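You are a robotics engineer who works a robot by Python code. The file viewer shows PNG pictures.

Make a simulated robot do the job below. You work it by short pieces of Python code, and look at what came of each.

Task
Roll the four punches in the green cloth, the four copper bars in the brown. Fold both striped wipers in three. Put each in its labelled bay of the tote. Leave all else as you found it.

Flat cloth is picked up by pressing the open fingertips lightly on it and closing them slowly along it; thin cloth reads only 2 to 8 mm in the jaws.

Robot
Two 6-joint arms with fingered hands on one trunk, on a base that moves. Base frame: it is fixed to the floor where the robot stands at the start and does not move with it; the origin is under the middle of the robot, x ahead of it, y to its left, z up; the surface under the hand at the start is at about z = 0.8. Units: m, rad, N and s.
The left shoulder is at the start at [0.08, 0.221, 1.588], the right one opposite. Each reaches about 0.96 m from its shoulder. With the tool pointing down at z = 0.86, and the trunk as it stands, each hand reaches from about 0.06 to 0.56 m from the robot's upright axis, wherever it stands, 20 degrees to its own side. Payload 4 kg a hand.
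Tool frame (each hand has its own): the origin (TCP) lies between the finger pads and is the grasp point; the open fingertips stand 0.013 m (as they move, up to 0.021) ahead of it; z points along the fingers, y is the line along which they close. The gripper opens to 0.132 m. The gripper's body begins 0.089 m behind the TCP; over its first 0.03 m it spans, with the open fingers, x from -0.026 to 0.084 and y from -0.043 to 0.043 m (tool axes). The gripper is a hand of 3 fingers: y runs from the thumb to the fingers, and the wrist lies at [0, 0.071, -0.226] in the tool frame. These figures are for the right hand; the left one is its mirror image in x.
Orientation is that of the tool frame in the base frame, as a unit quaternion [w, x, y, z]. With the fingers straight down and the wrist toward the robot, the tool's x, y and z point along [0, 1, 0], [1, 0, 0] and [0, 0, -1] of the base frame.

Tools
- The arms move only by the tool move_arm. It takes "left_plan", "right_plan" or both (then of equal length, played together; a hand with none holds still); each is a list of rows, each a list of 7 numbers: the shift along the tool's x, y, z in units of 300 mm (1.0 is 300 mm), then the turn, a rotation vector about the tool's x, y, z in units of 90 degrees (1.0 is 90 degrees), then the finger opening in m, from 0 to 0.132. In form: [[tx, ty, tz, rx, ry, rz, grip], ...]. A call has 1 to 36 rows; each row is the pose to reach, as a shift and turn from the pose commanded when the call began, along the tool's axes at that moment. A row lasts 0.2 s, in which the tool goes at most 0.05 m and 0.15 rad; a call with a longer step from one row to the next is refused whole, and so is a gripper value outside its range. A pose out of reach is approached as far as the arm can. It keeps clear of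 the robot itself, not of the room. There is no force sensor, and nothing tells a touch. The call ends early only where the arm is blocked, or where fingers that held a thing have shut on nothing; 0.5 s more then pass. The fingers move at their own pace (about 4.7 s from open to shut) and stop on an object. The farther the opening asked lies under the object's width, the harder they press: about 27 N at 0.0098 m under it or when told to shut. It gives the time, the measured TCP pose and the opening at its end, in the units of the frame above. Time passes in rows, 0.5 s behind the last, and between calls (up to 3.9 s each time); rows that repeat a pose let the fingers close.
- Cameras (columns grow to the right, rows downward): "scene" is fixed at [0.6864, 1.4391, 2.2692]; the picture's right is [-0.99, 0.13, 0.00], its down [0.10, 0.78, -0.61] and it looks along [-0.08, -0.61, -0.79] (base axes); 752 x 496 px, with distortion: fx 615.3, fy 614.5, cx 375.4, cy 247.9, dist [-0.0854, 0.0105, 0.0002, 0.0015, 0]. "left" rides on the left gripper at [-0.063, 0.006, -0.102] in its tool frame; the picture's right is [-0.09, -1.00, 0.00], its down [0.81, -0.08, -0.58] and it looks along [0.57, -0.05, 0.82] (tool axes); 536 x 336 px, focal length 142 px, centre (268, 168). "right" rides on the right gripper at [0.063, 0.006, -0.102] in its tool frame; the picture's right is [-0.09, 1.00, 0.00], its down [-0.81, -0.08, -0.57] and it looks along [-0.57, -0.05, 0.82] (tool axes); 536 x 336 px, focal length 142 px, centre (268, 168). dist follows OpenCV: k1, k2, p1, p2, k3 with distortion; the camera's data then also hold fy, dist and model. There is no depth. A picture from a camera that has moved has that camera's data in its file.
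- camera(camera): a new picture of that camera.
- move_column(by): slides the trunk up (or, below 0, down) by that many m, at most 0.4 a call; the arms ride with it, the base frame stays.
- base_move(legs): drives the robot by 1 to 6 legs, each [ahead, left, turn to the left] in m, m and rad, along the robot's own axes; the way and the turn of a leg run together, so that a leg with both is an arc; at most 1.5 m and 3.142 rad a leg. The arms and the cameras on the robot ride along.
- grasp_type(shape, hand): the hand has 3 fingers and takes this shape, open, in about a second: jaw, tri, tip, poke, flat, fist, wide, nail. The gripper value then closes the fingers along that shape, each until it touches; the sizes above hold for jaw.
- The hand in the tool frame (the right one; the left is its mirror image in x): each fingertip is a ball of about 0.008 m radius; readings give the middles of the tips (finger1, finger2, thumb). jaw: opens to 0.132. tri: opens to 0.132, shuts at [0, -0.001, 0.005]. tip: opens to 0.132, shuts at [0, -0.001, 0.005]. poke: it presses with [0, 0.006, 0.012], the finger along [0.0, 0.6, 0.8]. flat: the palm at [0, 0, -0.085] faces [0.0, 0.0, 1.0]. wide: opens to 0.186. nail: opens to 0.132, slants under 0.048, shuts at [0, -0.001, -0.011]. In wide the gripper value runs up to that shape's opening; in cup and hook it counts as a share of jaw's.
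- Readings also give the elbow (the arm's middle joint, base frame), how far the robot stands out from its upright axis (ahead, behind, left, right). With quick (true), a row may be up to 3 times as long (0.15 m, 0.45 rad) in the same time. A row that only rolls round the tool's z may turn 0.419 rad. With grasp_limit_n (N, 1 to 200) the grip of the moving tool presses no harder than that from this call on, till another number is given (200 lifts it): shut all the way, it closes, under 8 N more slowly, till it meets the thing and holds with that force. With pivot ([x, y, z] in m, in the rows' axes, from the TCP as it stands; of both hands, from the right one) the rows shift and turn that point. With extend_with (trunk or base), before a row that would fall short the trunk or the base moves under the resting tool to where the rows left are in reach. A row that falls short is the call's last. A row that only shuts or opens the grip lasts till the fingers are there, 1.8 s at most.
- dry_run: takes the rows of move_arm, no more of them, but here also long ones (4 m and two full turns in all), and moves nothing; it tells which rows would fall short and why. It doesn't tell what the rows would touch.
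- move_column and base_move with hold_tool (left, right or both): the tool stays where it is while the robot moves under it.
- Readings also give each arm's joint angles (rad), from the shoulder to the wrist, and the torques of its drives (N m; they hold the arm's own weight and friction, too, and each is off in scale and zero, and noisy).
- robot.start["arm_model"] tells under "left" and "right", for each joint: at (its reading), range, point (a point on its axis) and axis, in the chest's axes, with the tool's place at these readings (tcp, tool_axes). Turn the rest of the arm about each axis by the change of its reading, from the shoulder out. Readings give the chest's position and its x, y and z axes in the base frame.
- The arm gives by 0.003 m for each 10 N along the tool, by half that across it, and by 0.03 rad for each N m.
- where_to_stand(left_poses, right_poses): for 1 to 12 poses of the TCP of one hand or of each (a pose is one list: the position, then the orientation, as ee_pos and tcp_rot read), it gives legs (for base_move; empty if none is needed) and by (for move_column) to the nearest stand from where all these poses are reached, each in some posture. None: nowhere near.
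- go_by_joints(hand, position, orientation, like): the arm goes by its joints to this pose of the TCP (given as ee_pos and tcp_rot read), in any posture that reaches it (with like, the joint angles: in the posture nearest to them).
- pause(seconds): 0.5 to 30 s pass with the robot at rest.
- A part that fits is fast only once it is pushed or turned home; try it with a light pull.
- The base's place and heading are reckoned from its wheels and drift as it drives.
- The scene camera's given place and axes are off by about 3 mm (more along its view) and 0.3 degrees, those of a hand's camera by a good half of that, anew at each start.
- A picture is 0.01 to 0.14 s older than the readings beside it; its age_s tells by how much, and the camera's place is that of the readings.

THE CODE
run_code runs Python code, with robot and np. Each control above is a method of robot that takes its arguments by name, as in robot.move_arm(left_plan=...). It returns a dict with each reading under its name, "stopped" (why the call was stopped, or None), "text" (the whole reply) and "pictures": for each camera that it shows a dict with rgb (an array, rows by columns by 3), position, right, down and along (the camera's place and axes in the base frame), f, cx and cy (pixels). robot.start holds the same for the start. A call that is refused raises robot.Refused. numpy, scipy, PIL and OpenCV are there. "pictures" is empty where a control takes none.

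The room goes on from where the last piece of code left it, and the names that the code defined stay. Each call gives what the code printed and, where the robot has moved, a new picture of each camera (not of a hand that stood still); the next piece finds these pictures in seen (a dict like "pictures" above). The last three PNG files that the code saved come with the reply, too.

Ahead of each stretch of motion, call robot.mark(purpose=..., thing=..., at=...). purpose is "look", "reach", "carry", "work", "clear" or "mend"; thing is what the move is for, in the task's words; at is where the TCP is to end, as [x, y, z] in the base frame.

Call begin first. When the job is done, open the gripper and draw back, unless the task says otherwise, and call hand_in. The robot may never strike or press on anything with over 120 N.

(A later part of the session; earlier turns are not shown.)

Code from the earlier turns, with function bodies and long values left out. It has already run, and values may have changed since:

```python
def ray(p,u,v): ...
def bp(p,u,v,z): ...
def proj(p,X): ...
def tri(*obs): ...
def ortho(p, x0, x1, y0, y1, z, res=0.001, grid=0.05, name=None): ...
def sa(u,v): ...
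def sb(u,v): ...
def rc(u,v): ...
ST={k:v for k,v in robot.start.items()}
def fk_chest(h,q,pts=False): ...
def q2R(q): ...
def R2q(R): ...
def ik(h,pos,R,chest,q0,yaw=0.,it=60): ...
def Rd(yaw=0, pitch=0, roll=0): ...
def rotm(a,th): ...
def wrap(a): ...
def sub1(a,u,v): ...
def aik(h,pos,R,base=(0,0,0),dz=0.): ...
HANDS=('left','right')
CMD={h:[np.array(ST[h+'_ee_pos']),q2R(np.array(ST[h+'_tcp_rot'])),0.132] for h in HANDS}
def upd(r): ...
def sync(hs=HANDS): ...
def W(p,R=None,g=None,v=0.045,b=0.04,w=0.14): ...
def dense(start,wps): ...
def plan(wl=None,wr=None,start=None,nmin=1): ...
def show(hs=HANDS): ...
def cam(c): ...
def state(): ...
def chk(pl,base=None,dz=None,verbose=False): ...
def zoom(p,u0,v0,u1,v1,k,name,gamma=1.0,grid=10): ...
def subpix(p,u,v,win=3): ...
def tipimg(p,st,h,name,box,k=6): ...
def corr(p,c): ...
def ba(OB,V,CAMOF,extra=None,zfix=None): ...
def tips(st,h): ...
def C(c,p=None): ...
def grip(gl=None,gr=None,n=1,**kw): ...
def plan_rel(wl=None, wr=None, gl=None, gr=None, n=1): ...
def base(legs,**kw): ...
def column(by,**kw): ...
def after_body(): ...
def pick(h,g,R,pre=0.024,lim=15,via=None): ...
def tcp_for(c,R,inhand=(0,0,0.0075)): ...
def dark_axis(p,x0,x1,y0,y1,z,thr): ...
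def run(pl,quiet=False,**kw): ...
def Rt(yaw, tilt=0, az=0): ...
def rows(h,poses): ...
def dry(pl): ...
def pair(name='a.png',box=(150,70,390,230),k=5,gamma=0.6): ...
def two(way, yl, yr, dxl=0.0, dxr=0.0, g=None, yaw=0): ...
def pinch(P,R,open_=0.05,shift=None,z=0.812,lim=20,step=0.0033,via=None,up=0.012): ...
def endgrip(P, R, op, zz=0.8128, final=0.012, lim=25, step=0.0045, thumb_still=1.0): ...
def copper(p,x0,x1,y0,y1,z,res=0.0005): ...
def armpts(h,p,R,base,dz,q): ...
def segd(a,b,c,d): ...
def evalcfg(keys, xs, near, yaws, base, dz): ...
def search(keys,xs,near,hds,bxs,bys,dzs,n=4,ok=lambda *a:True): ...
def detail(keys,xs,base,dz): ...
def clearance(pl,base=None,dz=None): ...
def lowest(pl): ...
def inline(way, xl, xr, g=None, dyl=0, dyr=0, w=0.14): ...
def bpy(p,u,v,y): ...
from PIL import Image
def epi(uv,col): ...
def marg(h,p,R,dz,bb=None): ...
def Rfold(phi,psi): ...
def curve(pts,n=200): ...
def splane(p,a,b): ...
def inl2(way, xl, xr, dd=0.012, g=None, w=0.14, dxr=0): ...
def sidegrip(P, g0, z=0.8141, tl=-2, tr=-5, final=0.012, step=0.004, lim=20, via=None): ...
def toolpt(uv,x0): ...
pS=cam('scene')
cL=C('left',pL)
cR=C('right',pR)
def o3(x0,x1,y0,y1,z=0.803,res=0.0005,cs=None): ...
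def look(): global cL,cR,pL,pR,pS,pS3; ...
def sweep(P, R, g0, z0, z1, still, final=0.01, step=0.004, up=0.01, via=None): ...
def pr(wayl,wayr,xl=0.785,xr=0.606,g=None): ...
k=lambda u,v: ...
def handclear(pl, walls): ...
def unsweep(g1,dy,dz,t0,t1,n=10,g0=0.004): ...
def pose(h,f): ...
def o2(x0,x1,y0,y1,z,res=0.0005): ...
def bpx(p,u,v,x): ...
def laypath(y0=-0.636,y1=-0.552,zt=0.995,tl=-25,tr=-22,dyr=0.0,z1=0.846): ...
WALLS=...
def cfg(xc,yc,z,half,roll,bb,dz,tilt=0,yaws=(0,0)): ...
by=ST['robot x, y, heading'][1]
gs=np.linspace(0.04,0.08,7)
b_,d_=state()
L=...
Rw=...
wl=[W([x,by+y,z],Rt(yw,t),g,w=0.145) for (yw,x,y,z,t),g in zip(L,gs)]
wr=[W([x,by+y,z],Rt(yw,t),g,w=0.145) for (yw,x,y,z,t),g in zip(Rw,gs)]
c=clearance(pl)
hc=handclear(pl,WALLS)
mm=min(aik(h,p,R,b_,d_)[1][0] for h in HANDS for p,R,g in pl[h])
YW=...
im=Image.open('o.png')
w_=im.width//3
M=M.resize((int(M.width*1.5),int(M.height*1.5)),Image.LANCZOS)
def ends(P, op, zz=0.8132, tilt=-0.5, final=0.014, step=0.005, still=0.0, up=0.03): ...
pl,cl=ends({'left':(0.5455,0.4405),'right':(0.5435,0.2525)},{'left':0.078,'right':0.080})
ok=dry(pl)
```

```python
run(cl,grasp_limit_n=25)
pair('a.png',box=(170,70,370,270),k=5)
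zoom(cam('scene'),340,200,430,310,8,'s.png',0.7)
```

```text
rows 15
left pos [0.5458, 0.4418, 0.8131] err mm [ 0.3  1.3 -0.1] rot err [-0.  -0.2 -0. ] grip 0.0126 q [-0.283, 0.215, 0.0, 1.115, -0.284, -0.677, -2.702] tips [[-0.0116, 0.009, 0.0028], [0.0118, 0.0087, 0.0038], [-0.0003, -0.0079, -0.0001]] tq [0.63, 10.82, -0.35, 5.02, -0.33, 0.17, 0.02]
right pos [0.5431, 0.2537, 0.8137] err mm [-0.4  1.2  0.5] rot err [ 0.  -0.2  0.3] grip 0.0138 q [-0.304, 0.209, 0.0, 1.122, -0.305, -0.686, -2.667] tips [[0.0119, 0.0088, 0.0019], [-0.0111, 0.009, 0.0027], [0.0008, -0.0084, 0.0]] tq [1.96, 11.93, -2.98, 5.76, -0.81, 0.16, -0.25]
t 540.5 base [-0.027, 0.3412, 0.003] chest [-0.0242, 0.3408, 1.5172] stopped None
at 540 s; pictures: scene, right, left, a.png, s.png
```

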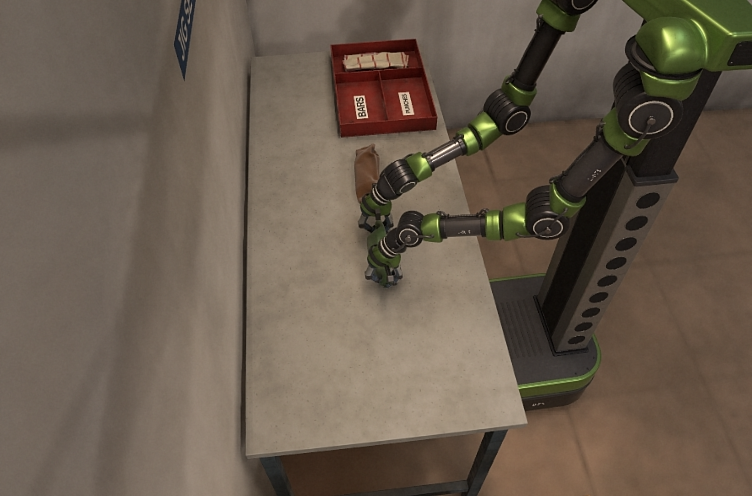

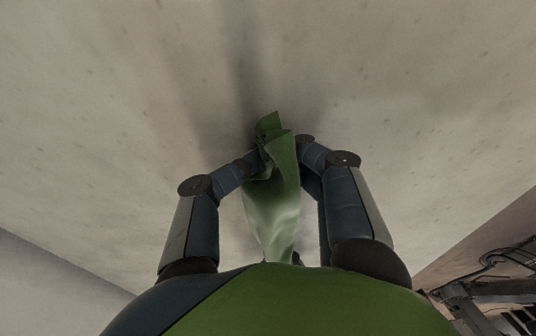

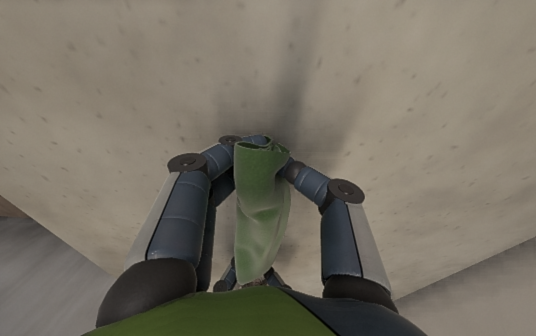

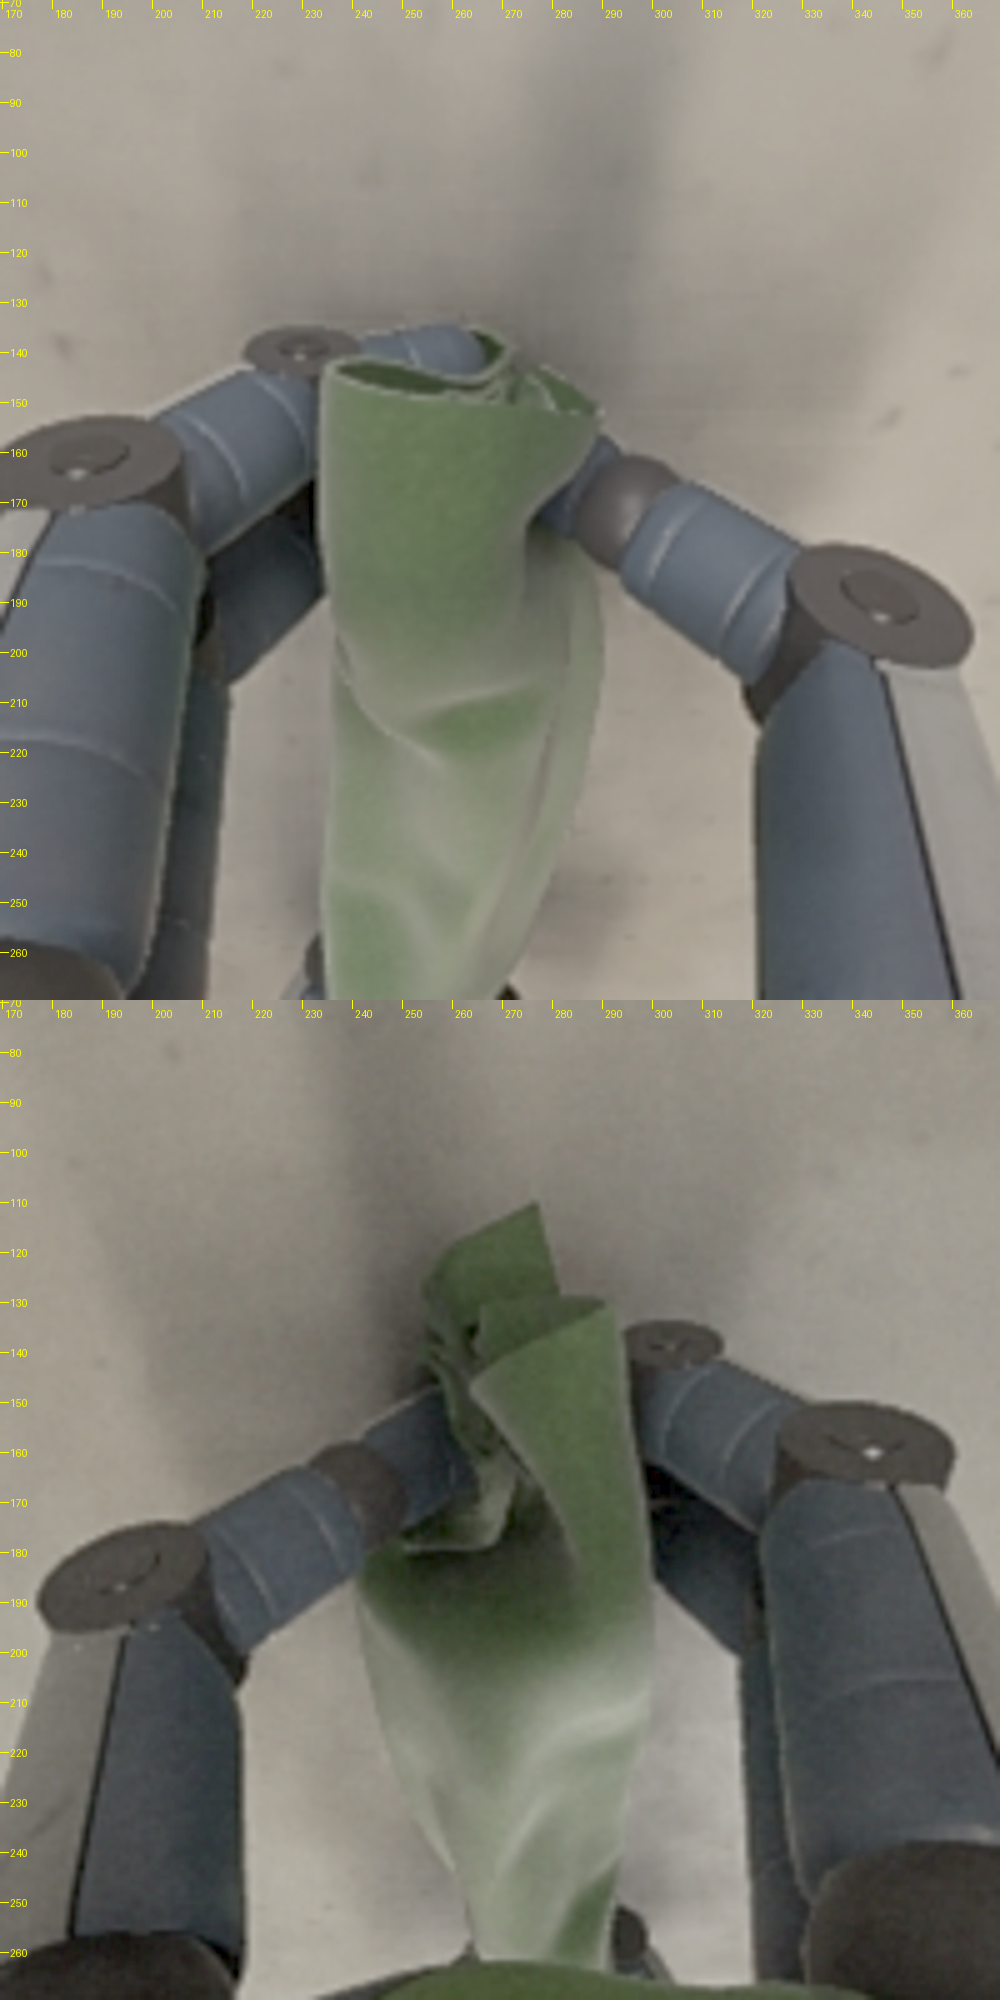

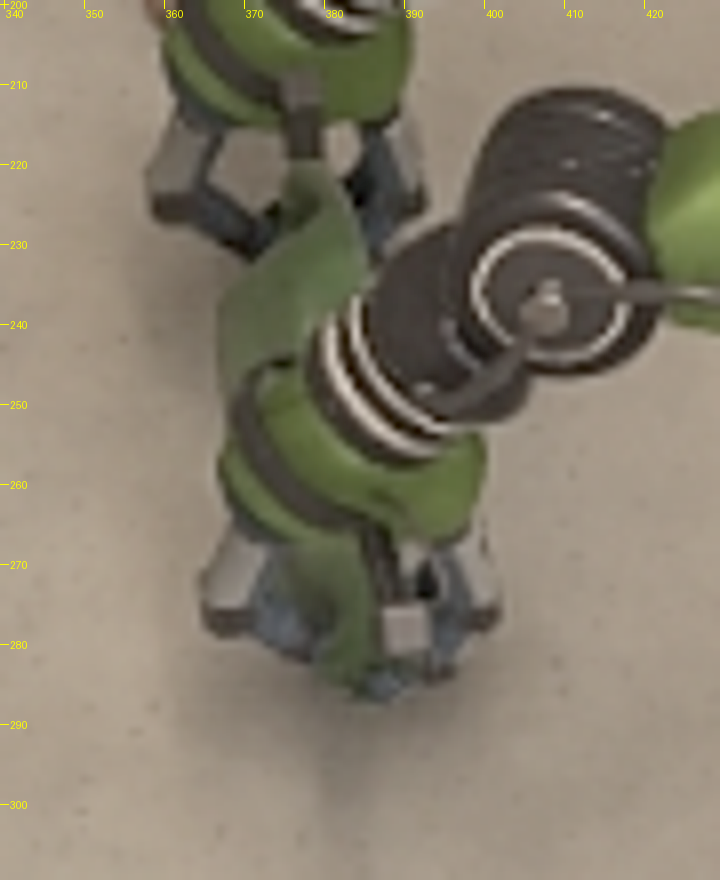

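```python
robot.mark(purpose='carry',thing='green roll with the punches',at=[0.535,0.4365,0.875])
wl=[W([0.5455,0.4375,0.828],None,v=0.008,b=0.006),W([0.538,0.4365,0.875],None,v=0.018)]
wr=[W([0.5435,0.2555,0.828],None,v=0.008,b=0.006),W([0.537,0.2565,0.875],None,v=0.018)]
pl=plan(wl,wr); run(pl,grasp_limit_n=25)
pair('a.png',box=(170,70,370,270),k=5)
zoom(cam('scene'),340,190,430,300,8,'s.png',0.7)
```

```text
rows 5
left pos [0.5387, 0.4379, 0.8741] err mm [ 0.7  1.4 -0.9] rot err [ 0.2 -0.  -0. ] grip 0.0123 q [-0.297, 0.148, 0.0, 1.386, -0.243, -0.878, -2.759] tips [[-0.0116, 0.009, 0.0028], [0.0118, 0.0087, 0.0038], [-0.0003, -0.0079, -0.0001]] tq [0.15, 12.89, -0.46, 7.0, -0.22, 0.49, 0.09]
right pos [0.5366, 0.2572, 0.8747] err mm [-0.4  0.7 -0.3] rot err [-0.2 -0.   0.3] grip 0.0132 q [-0.316, 0.147, 0.0, 1.389, -0.26, -0.887, -2.73] tips [[0.0125, 0.0071, 0.0018], [-0.0111, 0.009, 0.0027], [0.0008, -0.0084, 0.0]] tq [1.55, 14.07, -2.95, 8.0, -0.66, 0.52, -0.18]
t 542.1 base [-0.027, 0.3412, 0.003] chest [-0.023, 0.3407, 1.5171] stopped None
at 542 s; pictures: scene, right, left, a.png, s.png
```

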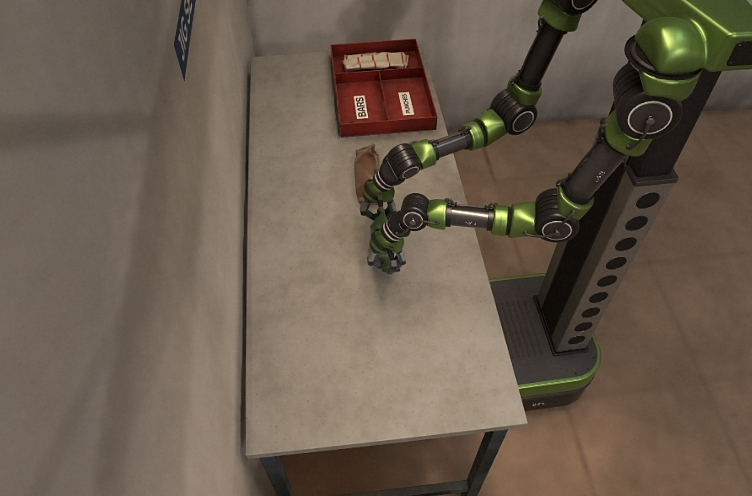

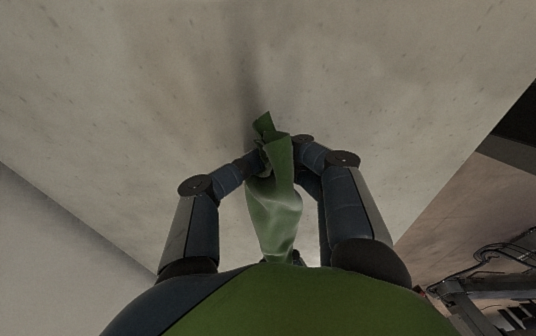

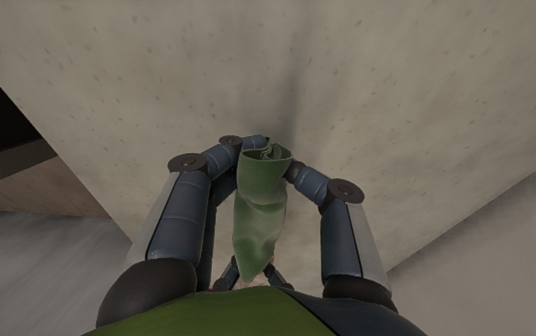

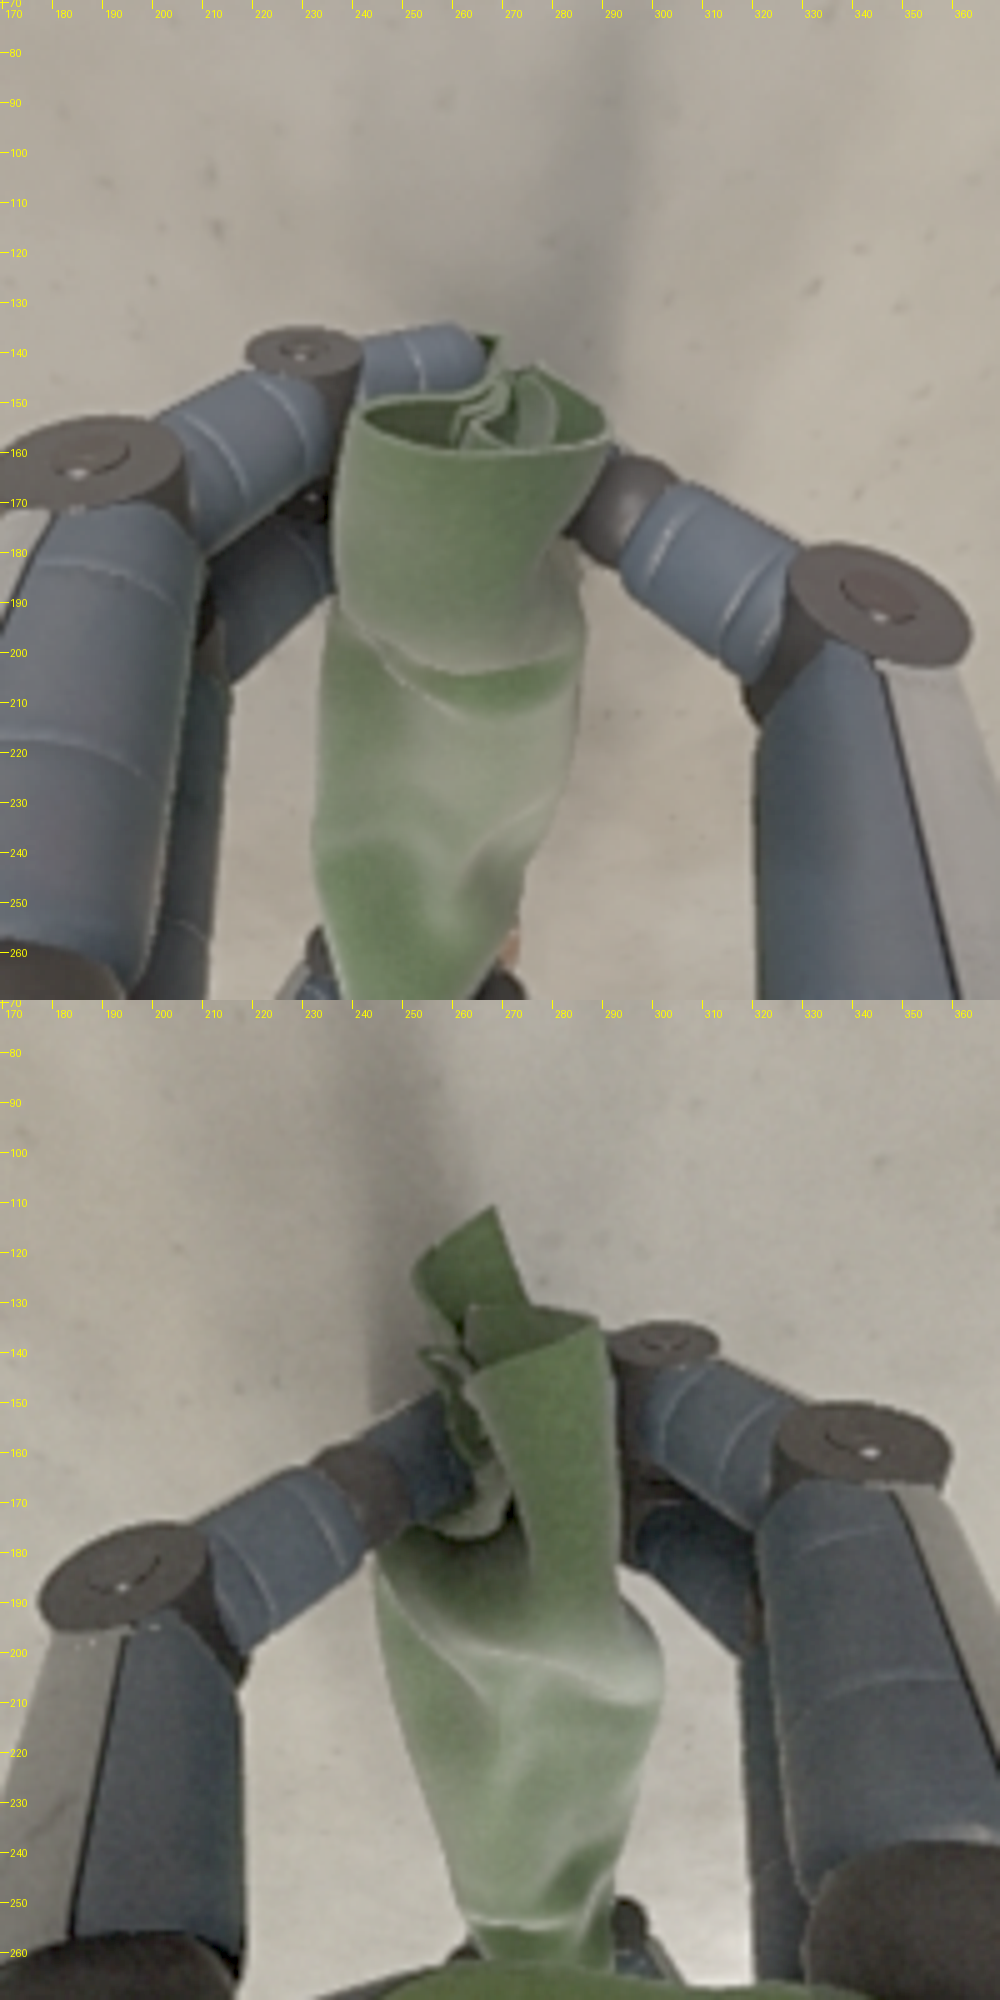

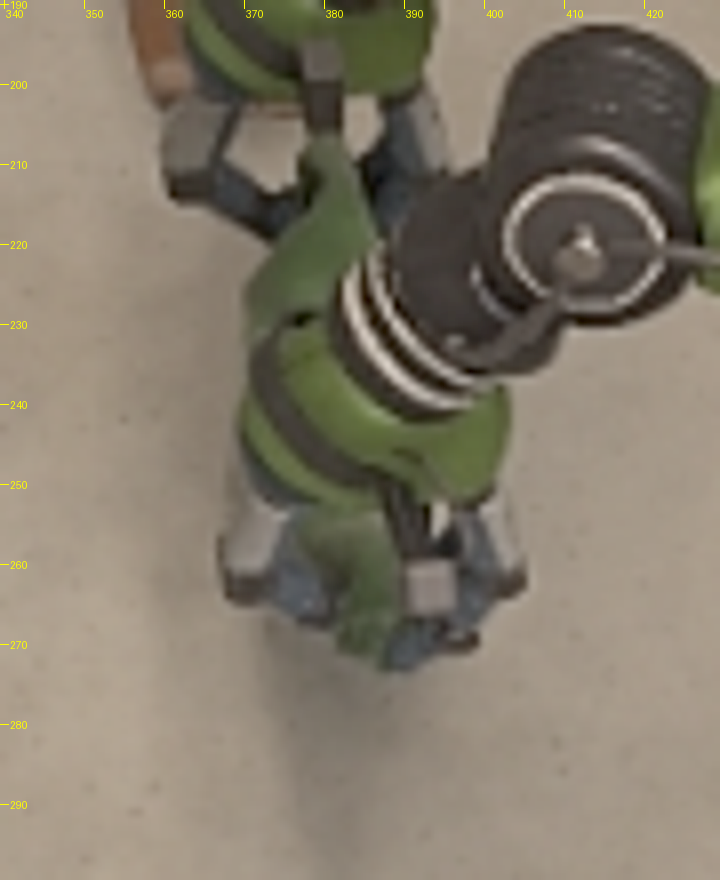

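```python
robot.mark(purpose='carry',thing='green roll to the PUNCHES bay',at=[0.357,-0.25,0.935])
wl=[W([0.50,0.4350,0.925],None,v=0.025,b=0.03),W([0.357,0.431,0.935],None,v=0.035)]
wr=[W([0.499,0.2550,0.925],None,v=0.025,b=0.03),W([0.356,0.251,0.935],None,v=0.035)]
pl=plan(wl,wr); chk(pl); ok=dry(pl)
if ok:
    run(pl,grasp_limit_n=25)
    if min(ST['left_grip_width'],ST['right_grip_width'])>0.009:
        base([[0,-0.683,0]])
    look()
    ims=[ortho(c,0.24,0.62,-0.54,-0.14,z,res=0.0006,grid=0.02) for z in (0.85,0.86) for c in (cL,cR)]
    w_,h_=ims[0].size
    M=Image.new('RGB',(w_*2,h_*2))
    for i,im in enumerate(ims): M.paste(Image.fromarray((255*(np.array(im)/255.)**0.7).astype(np.uint8)),((i%2)*w_,(i//2)*h_))
    M.save('o.png')
    zoom(pS,340,30,460,150,8,'s.png',0.7)
```

```text
left N 8 min margin 0.24 at 1 max joint step 0.11 end q [-0.52 -0.3   0.    2.02 -0.35 -1.12 -2.57]
right N 8 min margin 0.26 at 1 max joint step 0.11 end q [-0.5  -0.31  0.    2.03 -0.35 -1.12 -2.58]
dry 8 ['every row is in reach']
rows 8
left pos [0.3572, 0.4323, 0.9343] err mm [ 0.2  1.3 -0.7] rot err [ 0.2 -0.  -0. ] grip 0.012 q [-0.51, -0.3, 0.0, 2.021, -0.351, -1.119, -2.581] tips [[-0.0116, 0.009, 0.0028], [0.0118, 0.0087, 0.0038], [-0.0003, -0.0079, -0.0001]] tq [0.24, 4.4, -0.6, 7.82, -0.38, 0.54, 0.15]
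right pos [0.3561, 0.2522, 0.9344] err mm [ 0.1  1.2 -0.6] rot err [-0.2 -0.   0.3] grip 0.0132 q [-0.511, -0.305, 0.0, 2.025, -0.354, -1.121, -2.574] tips [[0.0125, 0.0071, 0.0018], [-0.0111, 0.009, 0.0027], [0.0008, -0.0084, 0.0]] tq [1.02, 5.24, -3.18, 8.19, -0.9, 0.56, -0.07]
t 544.9 base [-0.027, 0.3412, 0.003] chest [-0.0255, 0.3407, 1.5171] stopped None
stopped None
left pos [0.3569, -0.248, 0.9339] err mm [0. 0. 0.] rot err [0. 0. 0.] grip 0.012 q [-0.508, -0.3, 0.0, 2.019, -0.351, -1.117, -2.583] tips [[-0.0116, 0.009, 0.0028], [0.0118, 0.0087, 0.0038], [-0.0003, -0.0079, -0.0001]] tq [0.46, 4.13, -0.78, 7.51, -0.48, 0.52, 0.11]
right pos [0.3554, -0.4287, 0.9347] err mm [0. 0. 0.] rot err [0. 0. 0.] grip 0.0132 q [-0.511, -0.309, 0.0, 2.028, -0.354, -1.121, -2.574] tips [[0.0125, 0.0071, 0.0018], [-0.0111, 0.009, 0.0027], [0.0008, -0.0084, 0.0]] tq [1.55, 4.68, -2.87, 8.2, -0.91, 0.47, -0.17]
t 565.2 base [-0.0244, -0.3425, 0.007] chest [-0.0257, -0.3415, 1.5171] stopped None
at 565 s; pictures: scene, right, left, o.png, s.png
```

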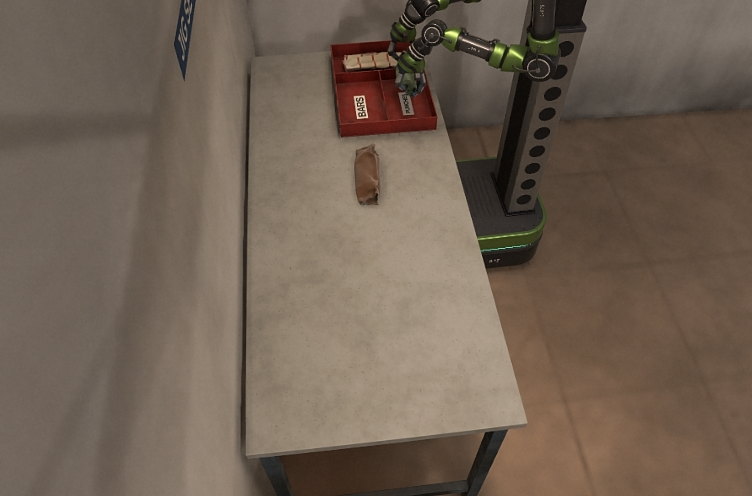

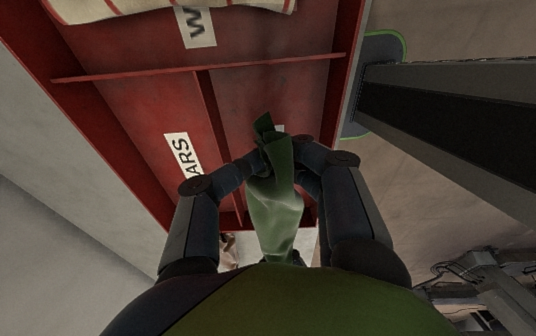

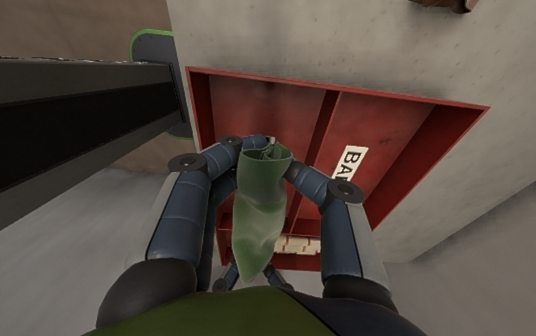

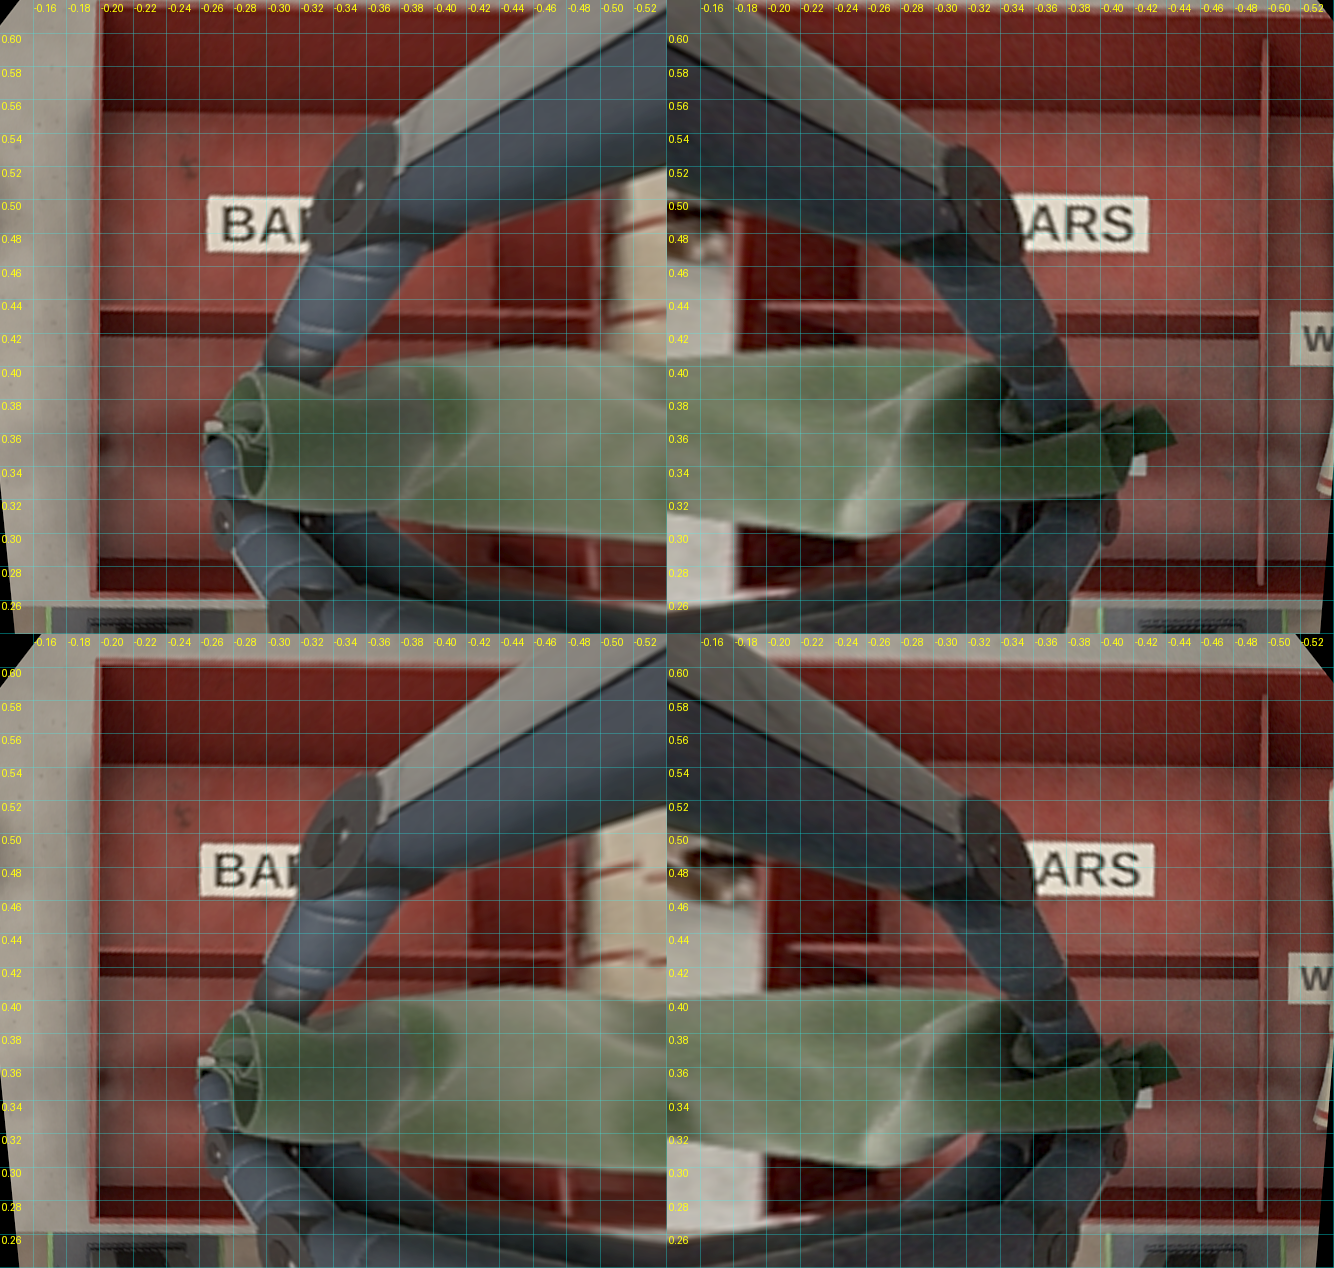

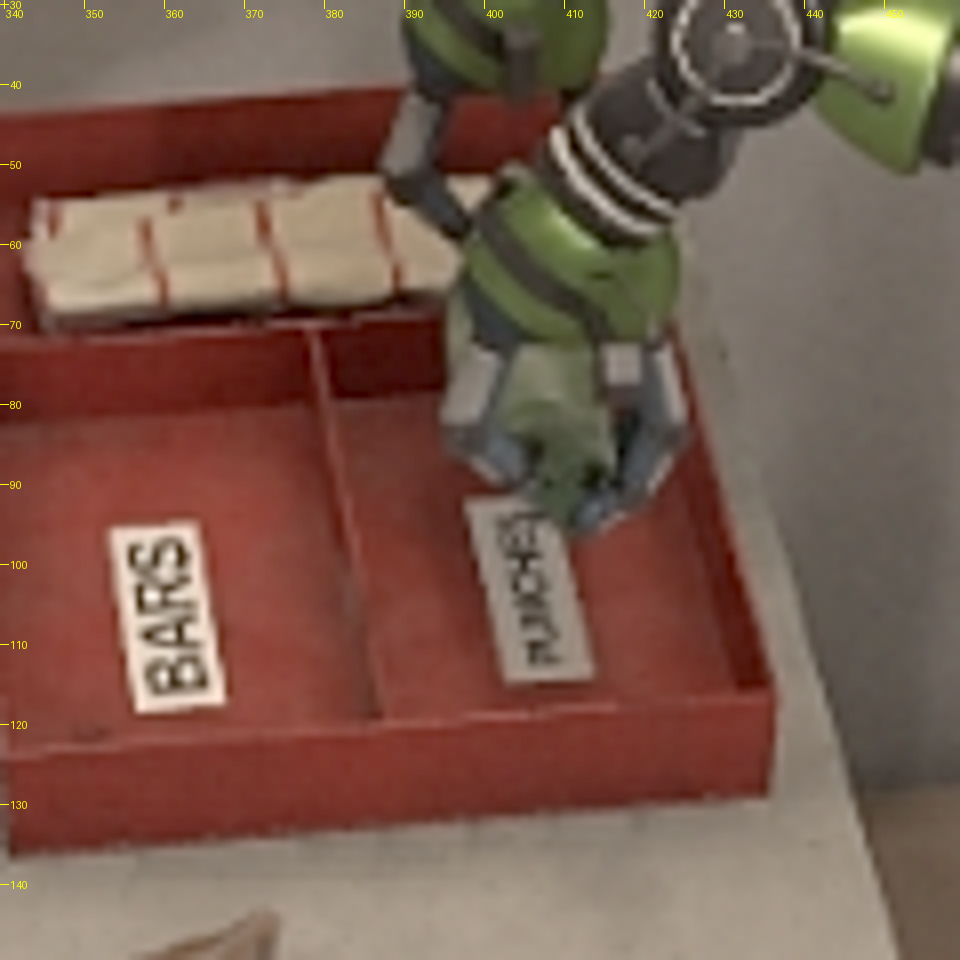

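```python
WALLS=[(1,-0.4975,0.85,0.265,0.605),(1,-0.671,0.86,0.265,0.605),(1,-0.197,0.86,0.265,0.605),(0,0.267,0.86,-0.672,-0.196),(0,0.602,0.86,-0.672,-0.196),(0,0.434,0.85,-0.497,-0.196)]
Rl,Rr_=Rt(-180,-0.5),Rt(180,-0.5)
wl=[W([0.3515,-0.2535,0.85],Rl,v=0.03,b=0.01),W([0.3515,-0.2505,0.8205],Rl,v=0.01)]
wr=[W([0.3495,-0.4335,0.85],Rr_,v=0.03,b=0.01),W([0.3495,-0.4365,0.8205],Rr_,v=0.01)]
pl=plan(wl,wr); chk(pl); ok=dry(pl); hc=handclear(pl,WALLS); print(hc)
print(handclear({h:[[pl[h][-1][0],pl[h][-1][1],0.068]] for h in HANDS},WALLS))
robot.mark(purpose='carry',thing='green roll into the PUNCHES bay',at=[0.3515,-0.2505,0.8205])
if ok and min(x[1][0] for x in hc)>0.01:
    run(pl,grasp_limit_n=25)
    pair('a.png',box=(170,70,370,270),k=5,gamma=0.5)
    zoom(cam('scene'),340,30,460,150,8,'s.png',0.7)
```

```text
left N 7 min margin 0.45 at 0 max joint step 0.09 end q [-0.53 -0.28  0.    1.67 -0.45 -0.82 -2.41]
right N 7 min margin 0.46 at 0 max joint step 0.08 end q [-0.51 -0.3   0.    1.68 -0.45 -0.81 -2.41]
dry 7 ['every row is in reach']
[('left', (0.027, 6, 1, -0.197)), ('right', (0.0284, 6, 0, 0.267))]
[('left', (0.0123, 0, 0, 0.267)), ('right', (0.0103, 0, 0, 0.267))]
rows 7
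left pos [0.3517, -0.25, 0.8213] err mm [0.2 0.5 0.8] rot err [ 0.  -0.   0.3] grip 0.0123 q [-0.524, -0.271, 0.0, 1.663, -0.447, -0.822, -2.41] tips [[-0.0116, 0.009, 0.0028], [0.0118, 0.0087, 0.0038], [-0.0003, -0.0079, -0.0001]] tq [0.38, 3.33, -0.68, 6.53, -0.48, 0.43, 0.03]
right pos [0.3491, -0.436, 0.822] err mm [-0.4  0.5  1.5] rot err [ 0.1 -0.3  0.2] grip 0.0132 q [-0.497, -0.295, 0.0, 1.684, -0.438, -0.81, -2.426] tips [[0.0121, 0.0088, 0.0035], [-0.0111, 0.009, 0.0027], [-0.0003, -0.0078, 0.0004]] tq [1.42, 3.81, -3.14, 6.42, -0.93, 0.41, -0.09]
t 567.1 base [-0.0244, -0.3423, 0.007] chest [-0.0264, -0.341, 1.5172] stopped None
at 567 s; pictures: scene, right, left, a.png, s.png
```

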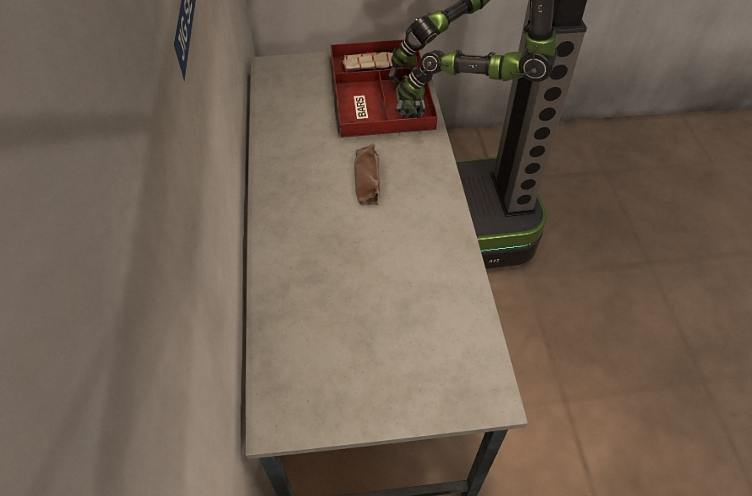

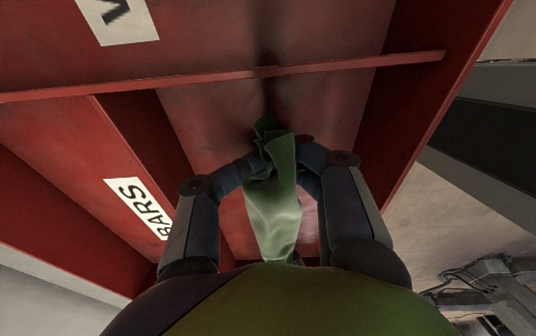

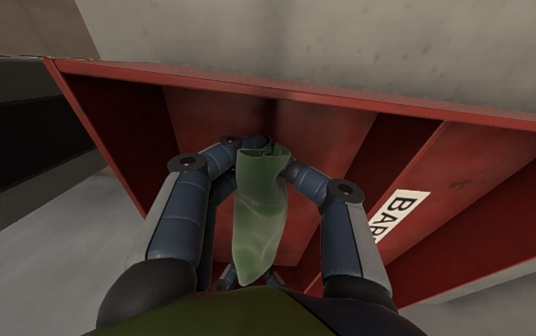

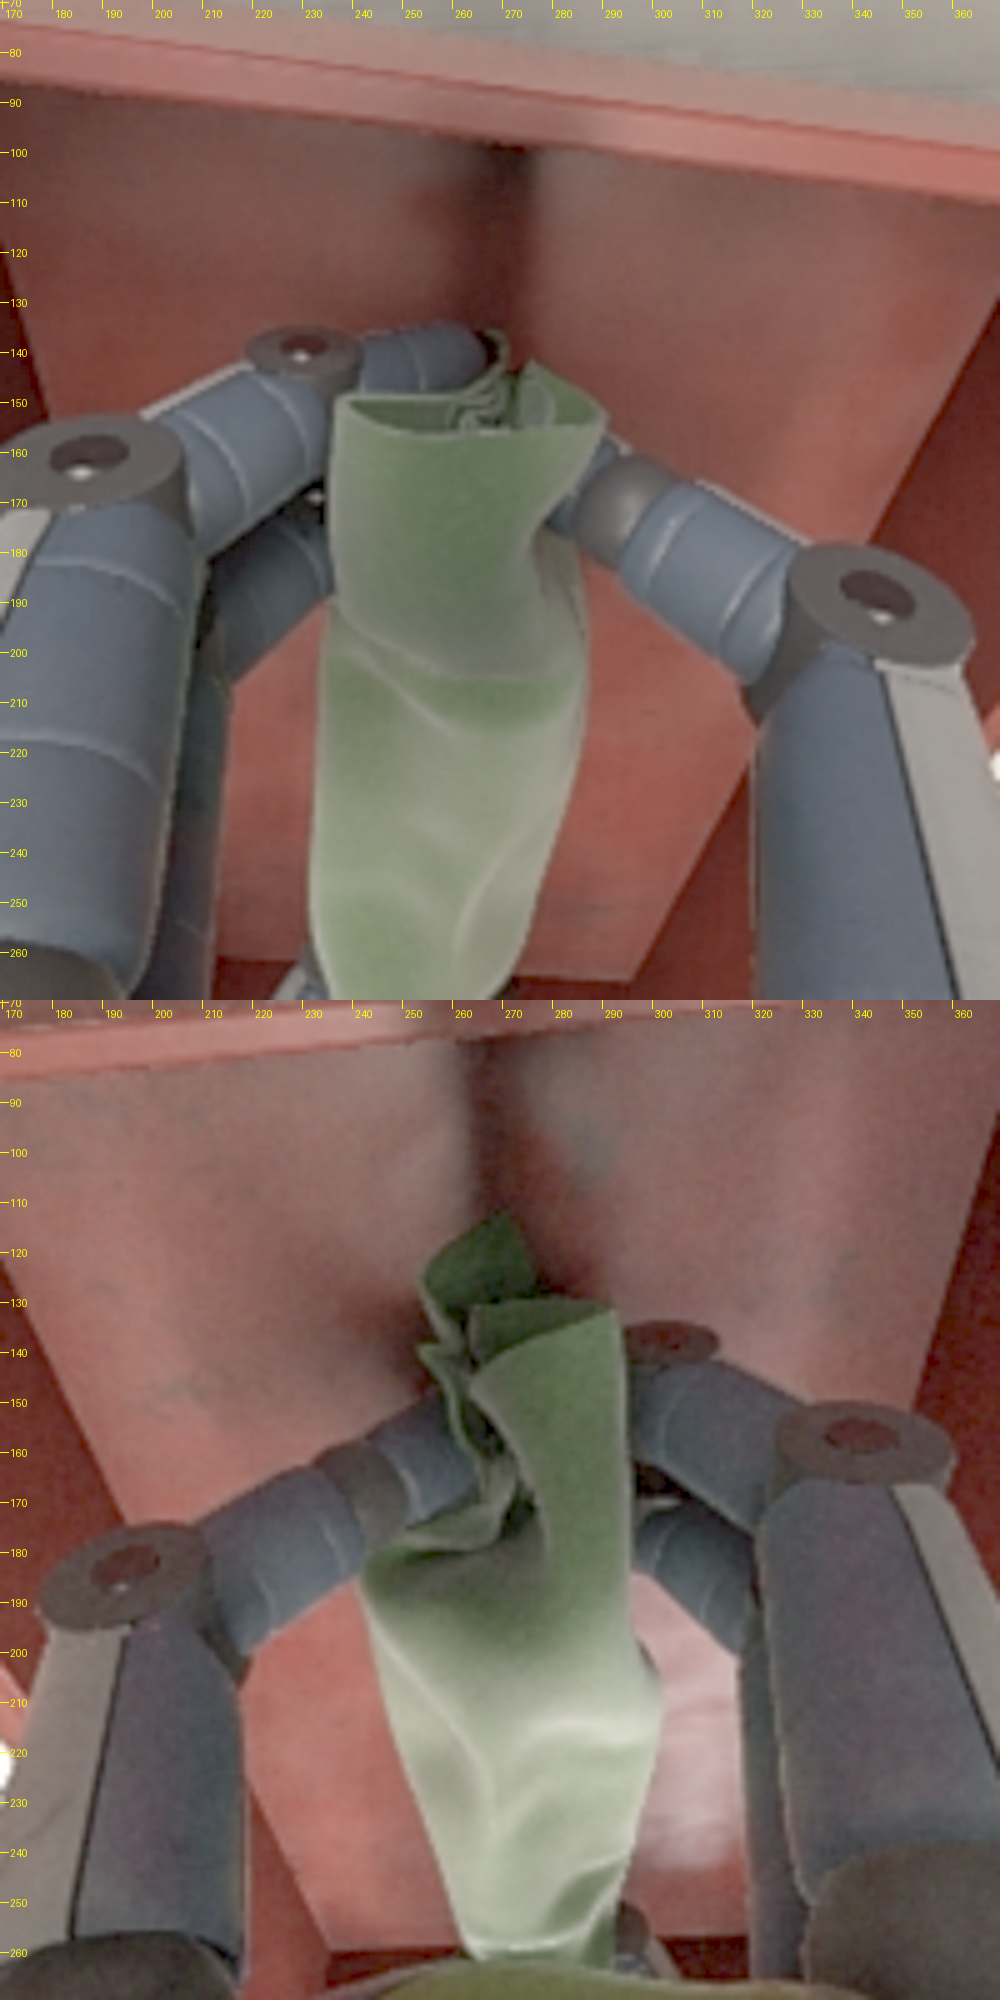

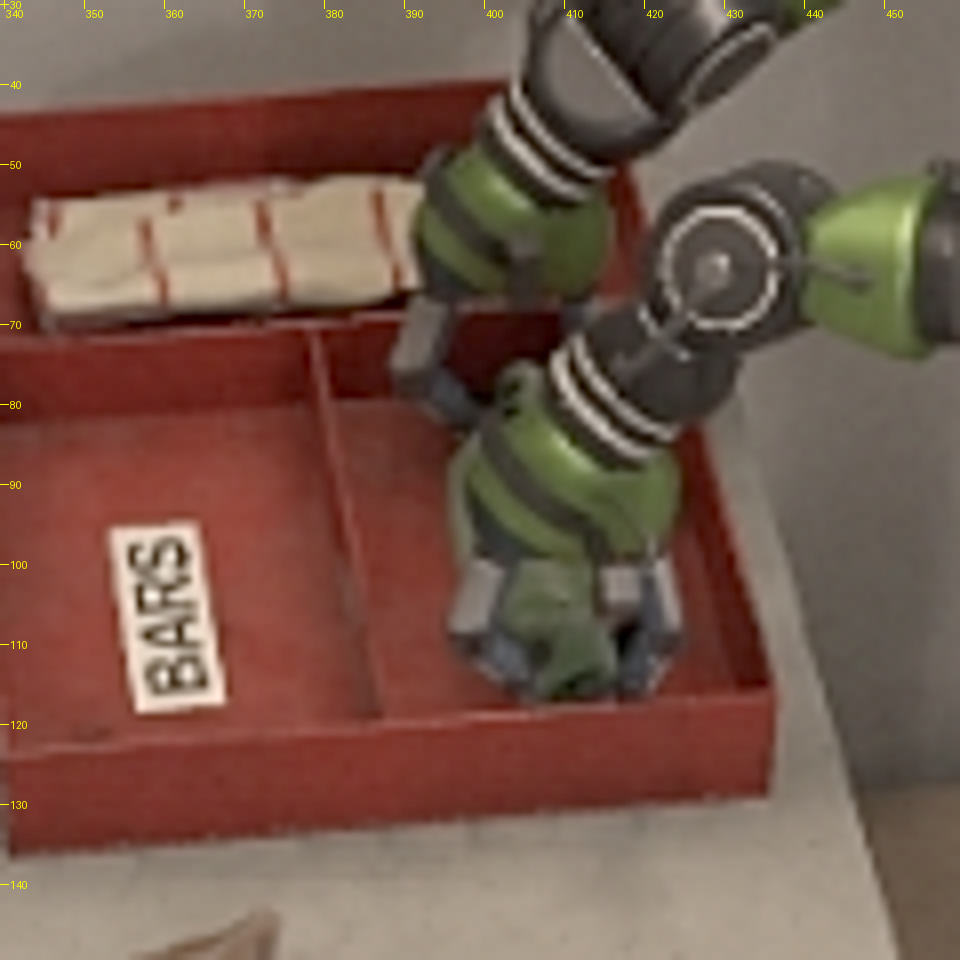

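```python
pl={h:[] for h in HANDS}
for h in HANDS:
    p,R,_=CMD[h]
    for g in np.linspace(0.02,0.060,8): pl[h].append([p.copy(),R,float(g)])
st={h:list(pl[h][-1]) for h in HANDS}
wl=[W([0.3515,-0.2505,0.830],None,0.069,v=0.005,b=0.002),W([0.3515,-0.2505,0.885],None,0.072,v=0.025,b=0.02),W([0.37,-0.247,0.925],None,0.076,v=0.03)]
wr=[W([0.3505,-0.4365,0.830],None,0.069,v=0.005,b=0.002),W([0.3505,-0.4365,0.885],None,0.072,v=0.025,b=0.02),W([0.37,-0.440,0.925],None,0.076,v=0.03)]
p2=plan(wl,wr,start=st)
for h in HANDS: pl[h]+=p2[h]
hc=handclear(pl,WALLS); print(hc)
robot.mark(purpose='clear',thing='green roll in the PUNCHES bay',at=[0.37,-0.247,0.925])
if min(x[1][0] for x in hc)>0.006:
    run(pl); look()
    pair('a.png',box=(170,60,370,270),k=5,gamma=0.5)
    o2(0.26,0.46,-0.51,-0.18,0.815,res=0.0004)
    im=Image.open('o.png'); Image.fromarray((255*(np.array(im)/255.)**0.6).astype(np.uint8)).save('o.png')
    zoom(pS,340,30,460,150,8,'s.png',0.7)
```

```text
[('left', (0.0132, 9, 0, 0.267)), ('right', (0.012, 8, 0, 0.267))]
rows 15
left pos [0.3694, -0.2468, 0.9256] err mm [-0.6  0.2  0.6] rot err [ 0.  -0.2  0.2] grip 0.0756 q [-0.483, -0.272, 0.0, 1.972, -0.337, -1.091, -2.601] tips [[-0.0122, 0.0454, 0.0059], [0.0115, 0.0459, 0.0049], [-0.0006, -0.0467, 0.0044]] tq [0.0, 4.27, -0.69, 7.0, -0.41, 0.3, 0.06]
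right pos [0.37, -0.4396, 0.9256] err mm [0.  0.4 0.6] rot err [ 0.1 -0.1  0.2] grip 0.0759 q [-0.449, -0.29, 0.0, 1.986, -0.323, -1.079, -2.621] tips [[0.0118, 0.0459, 0.0054], [-0.0121, 0.0449, 0.0056], [0.0008, -0.0471, 0.0034]] tq [1.66, 4.33, -2.83, 6.84, -0.74, 0.3, -0.16]
t 572.8 base [-0.0244, -0.3423, 0.007] chest [-0.0261, -0.341, 1.5171] stopped None
at 573 s; pictures: scene, right, left, o.png, s.png
```

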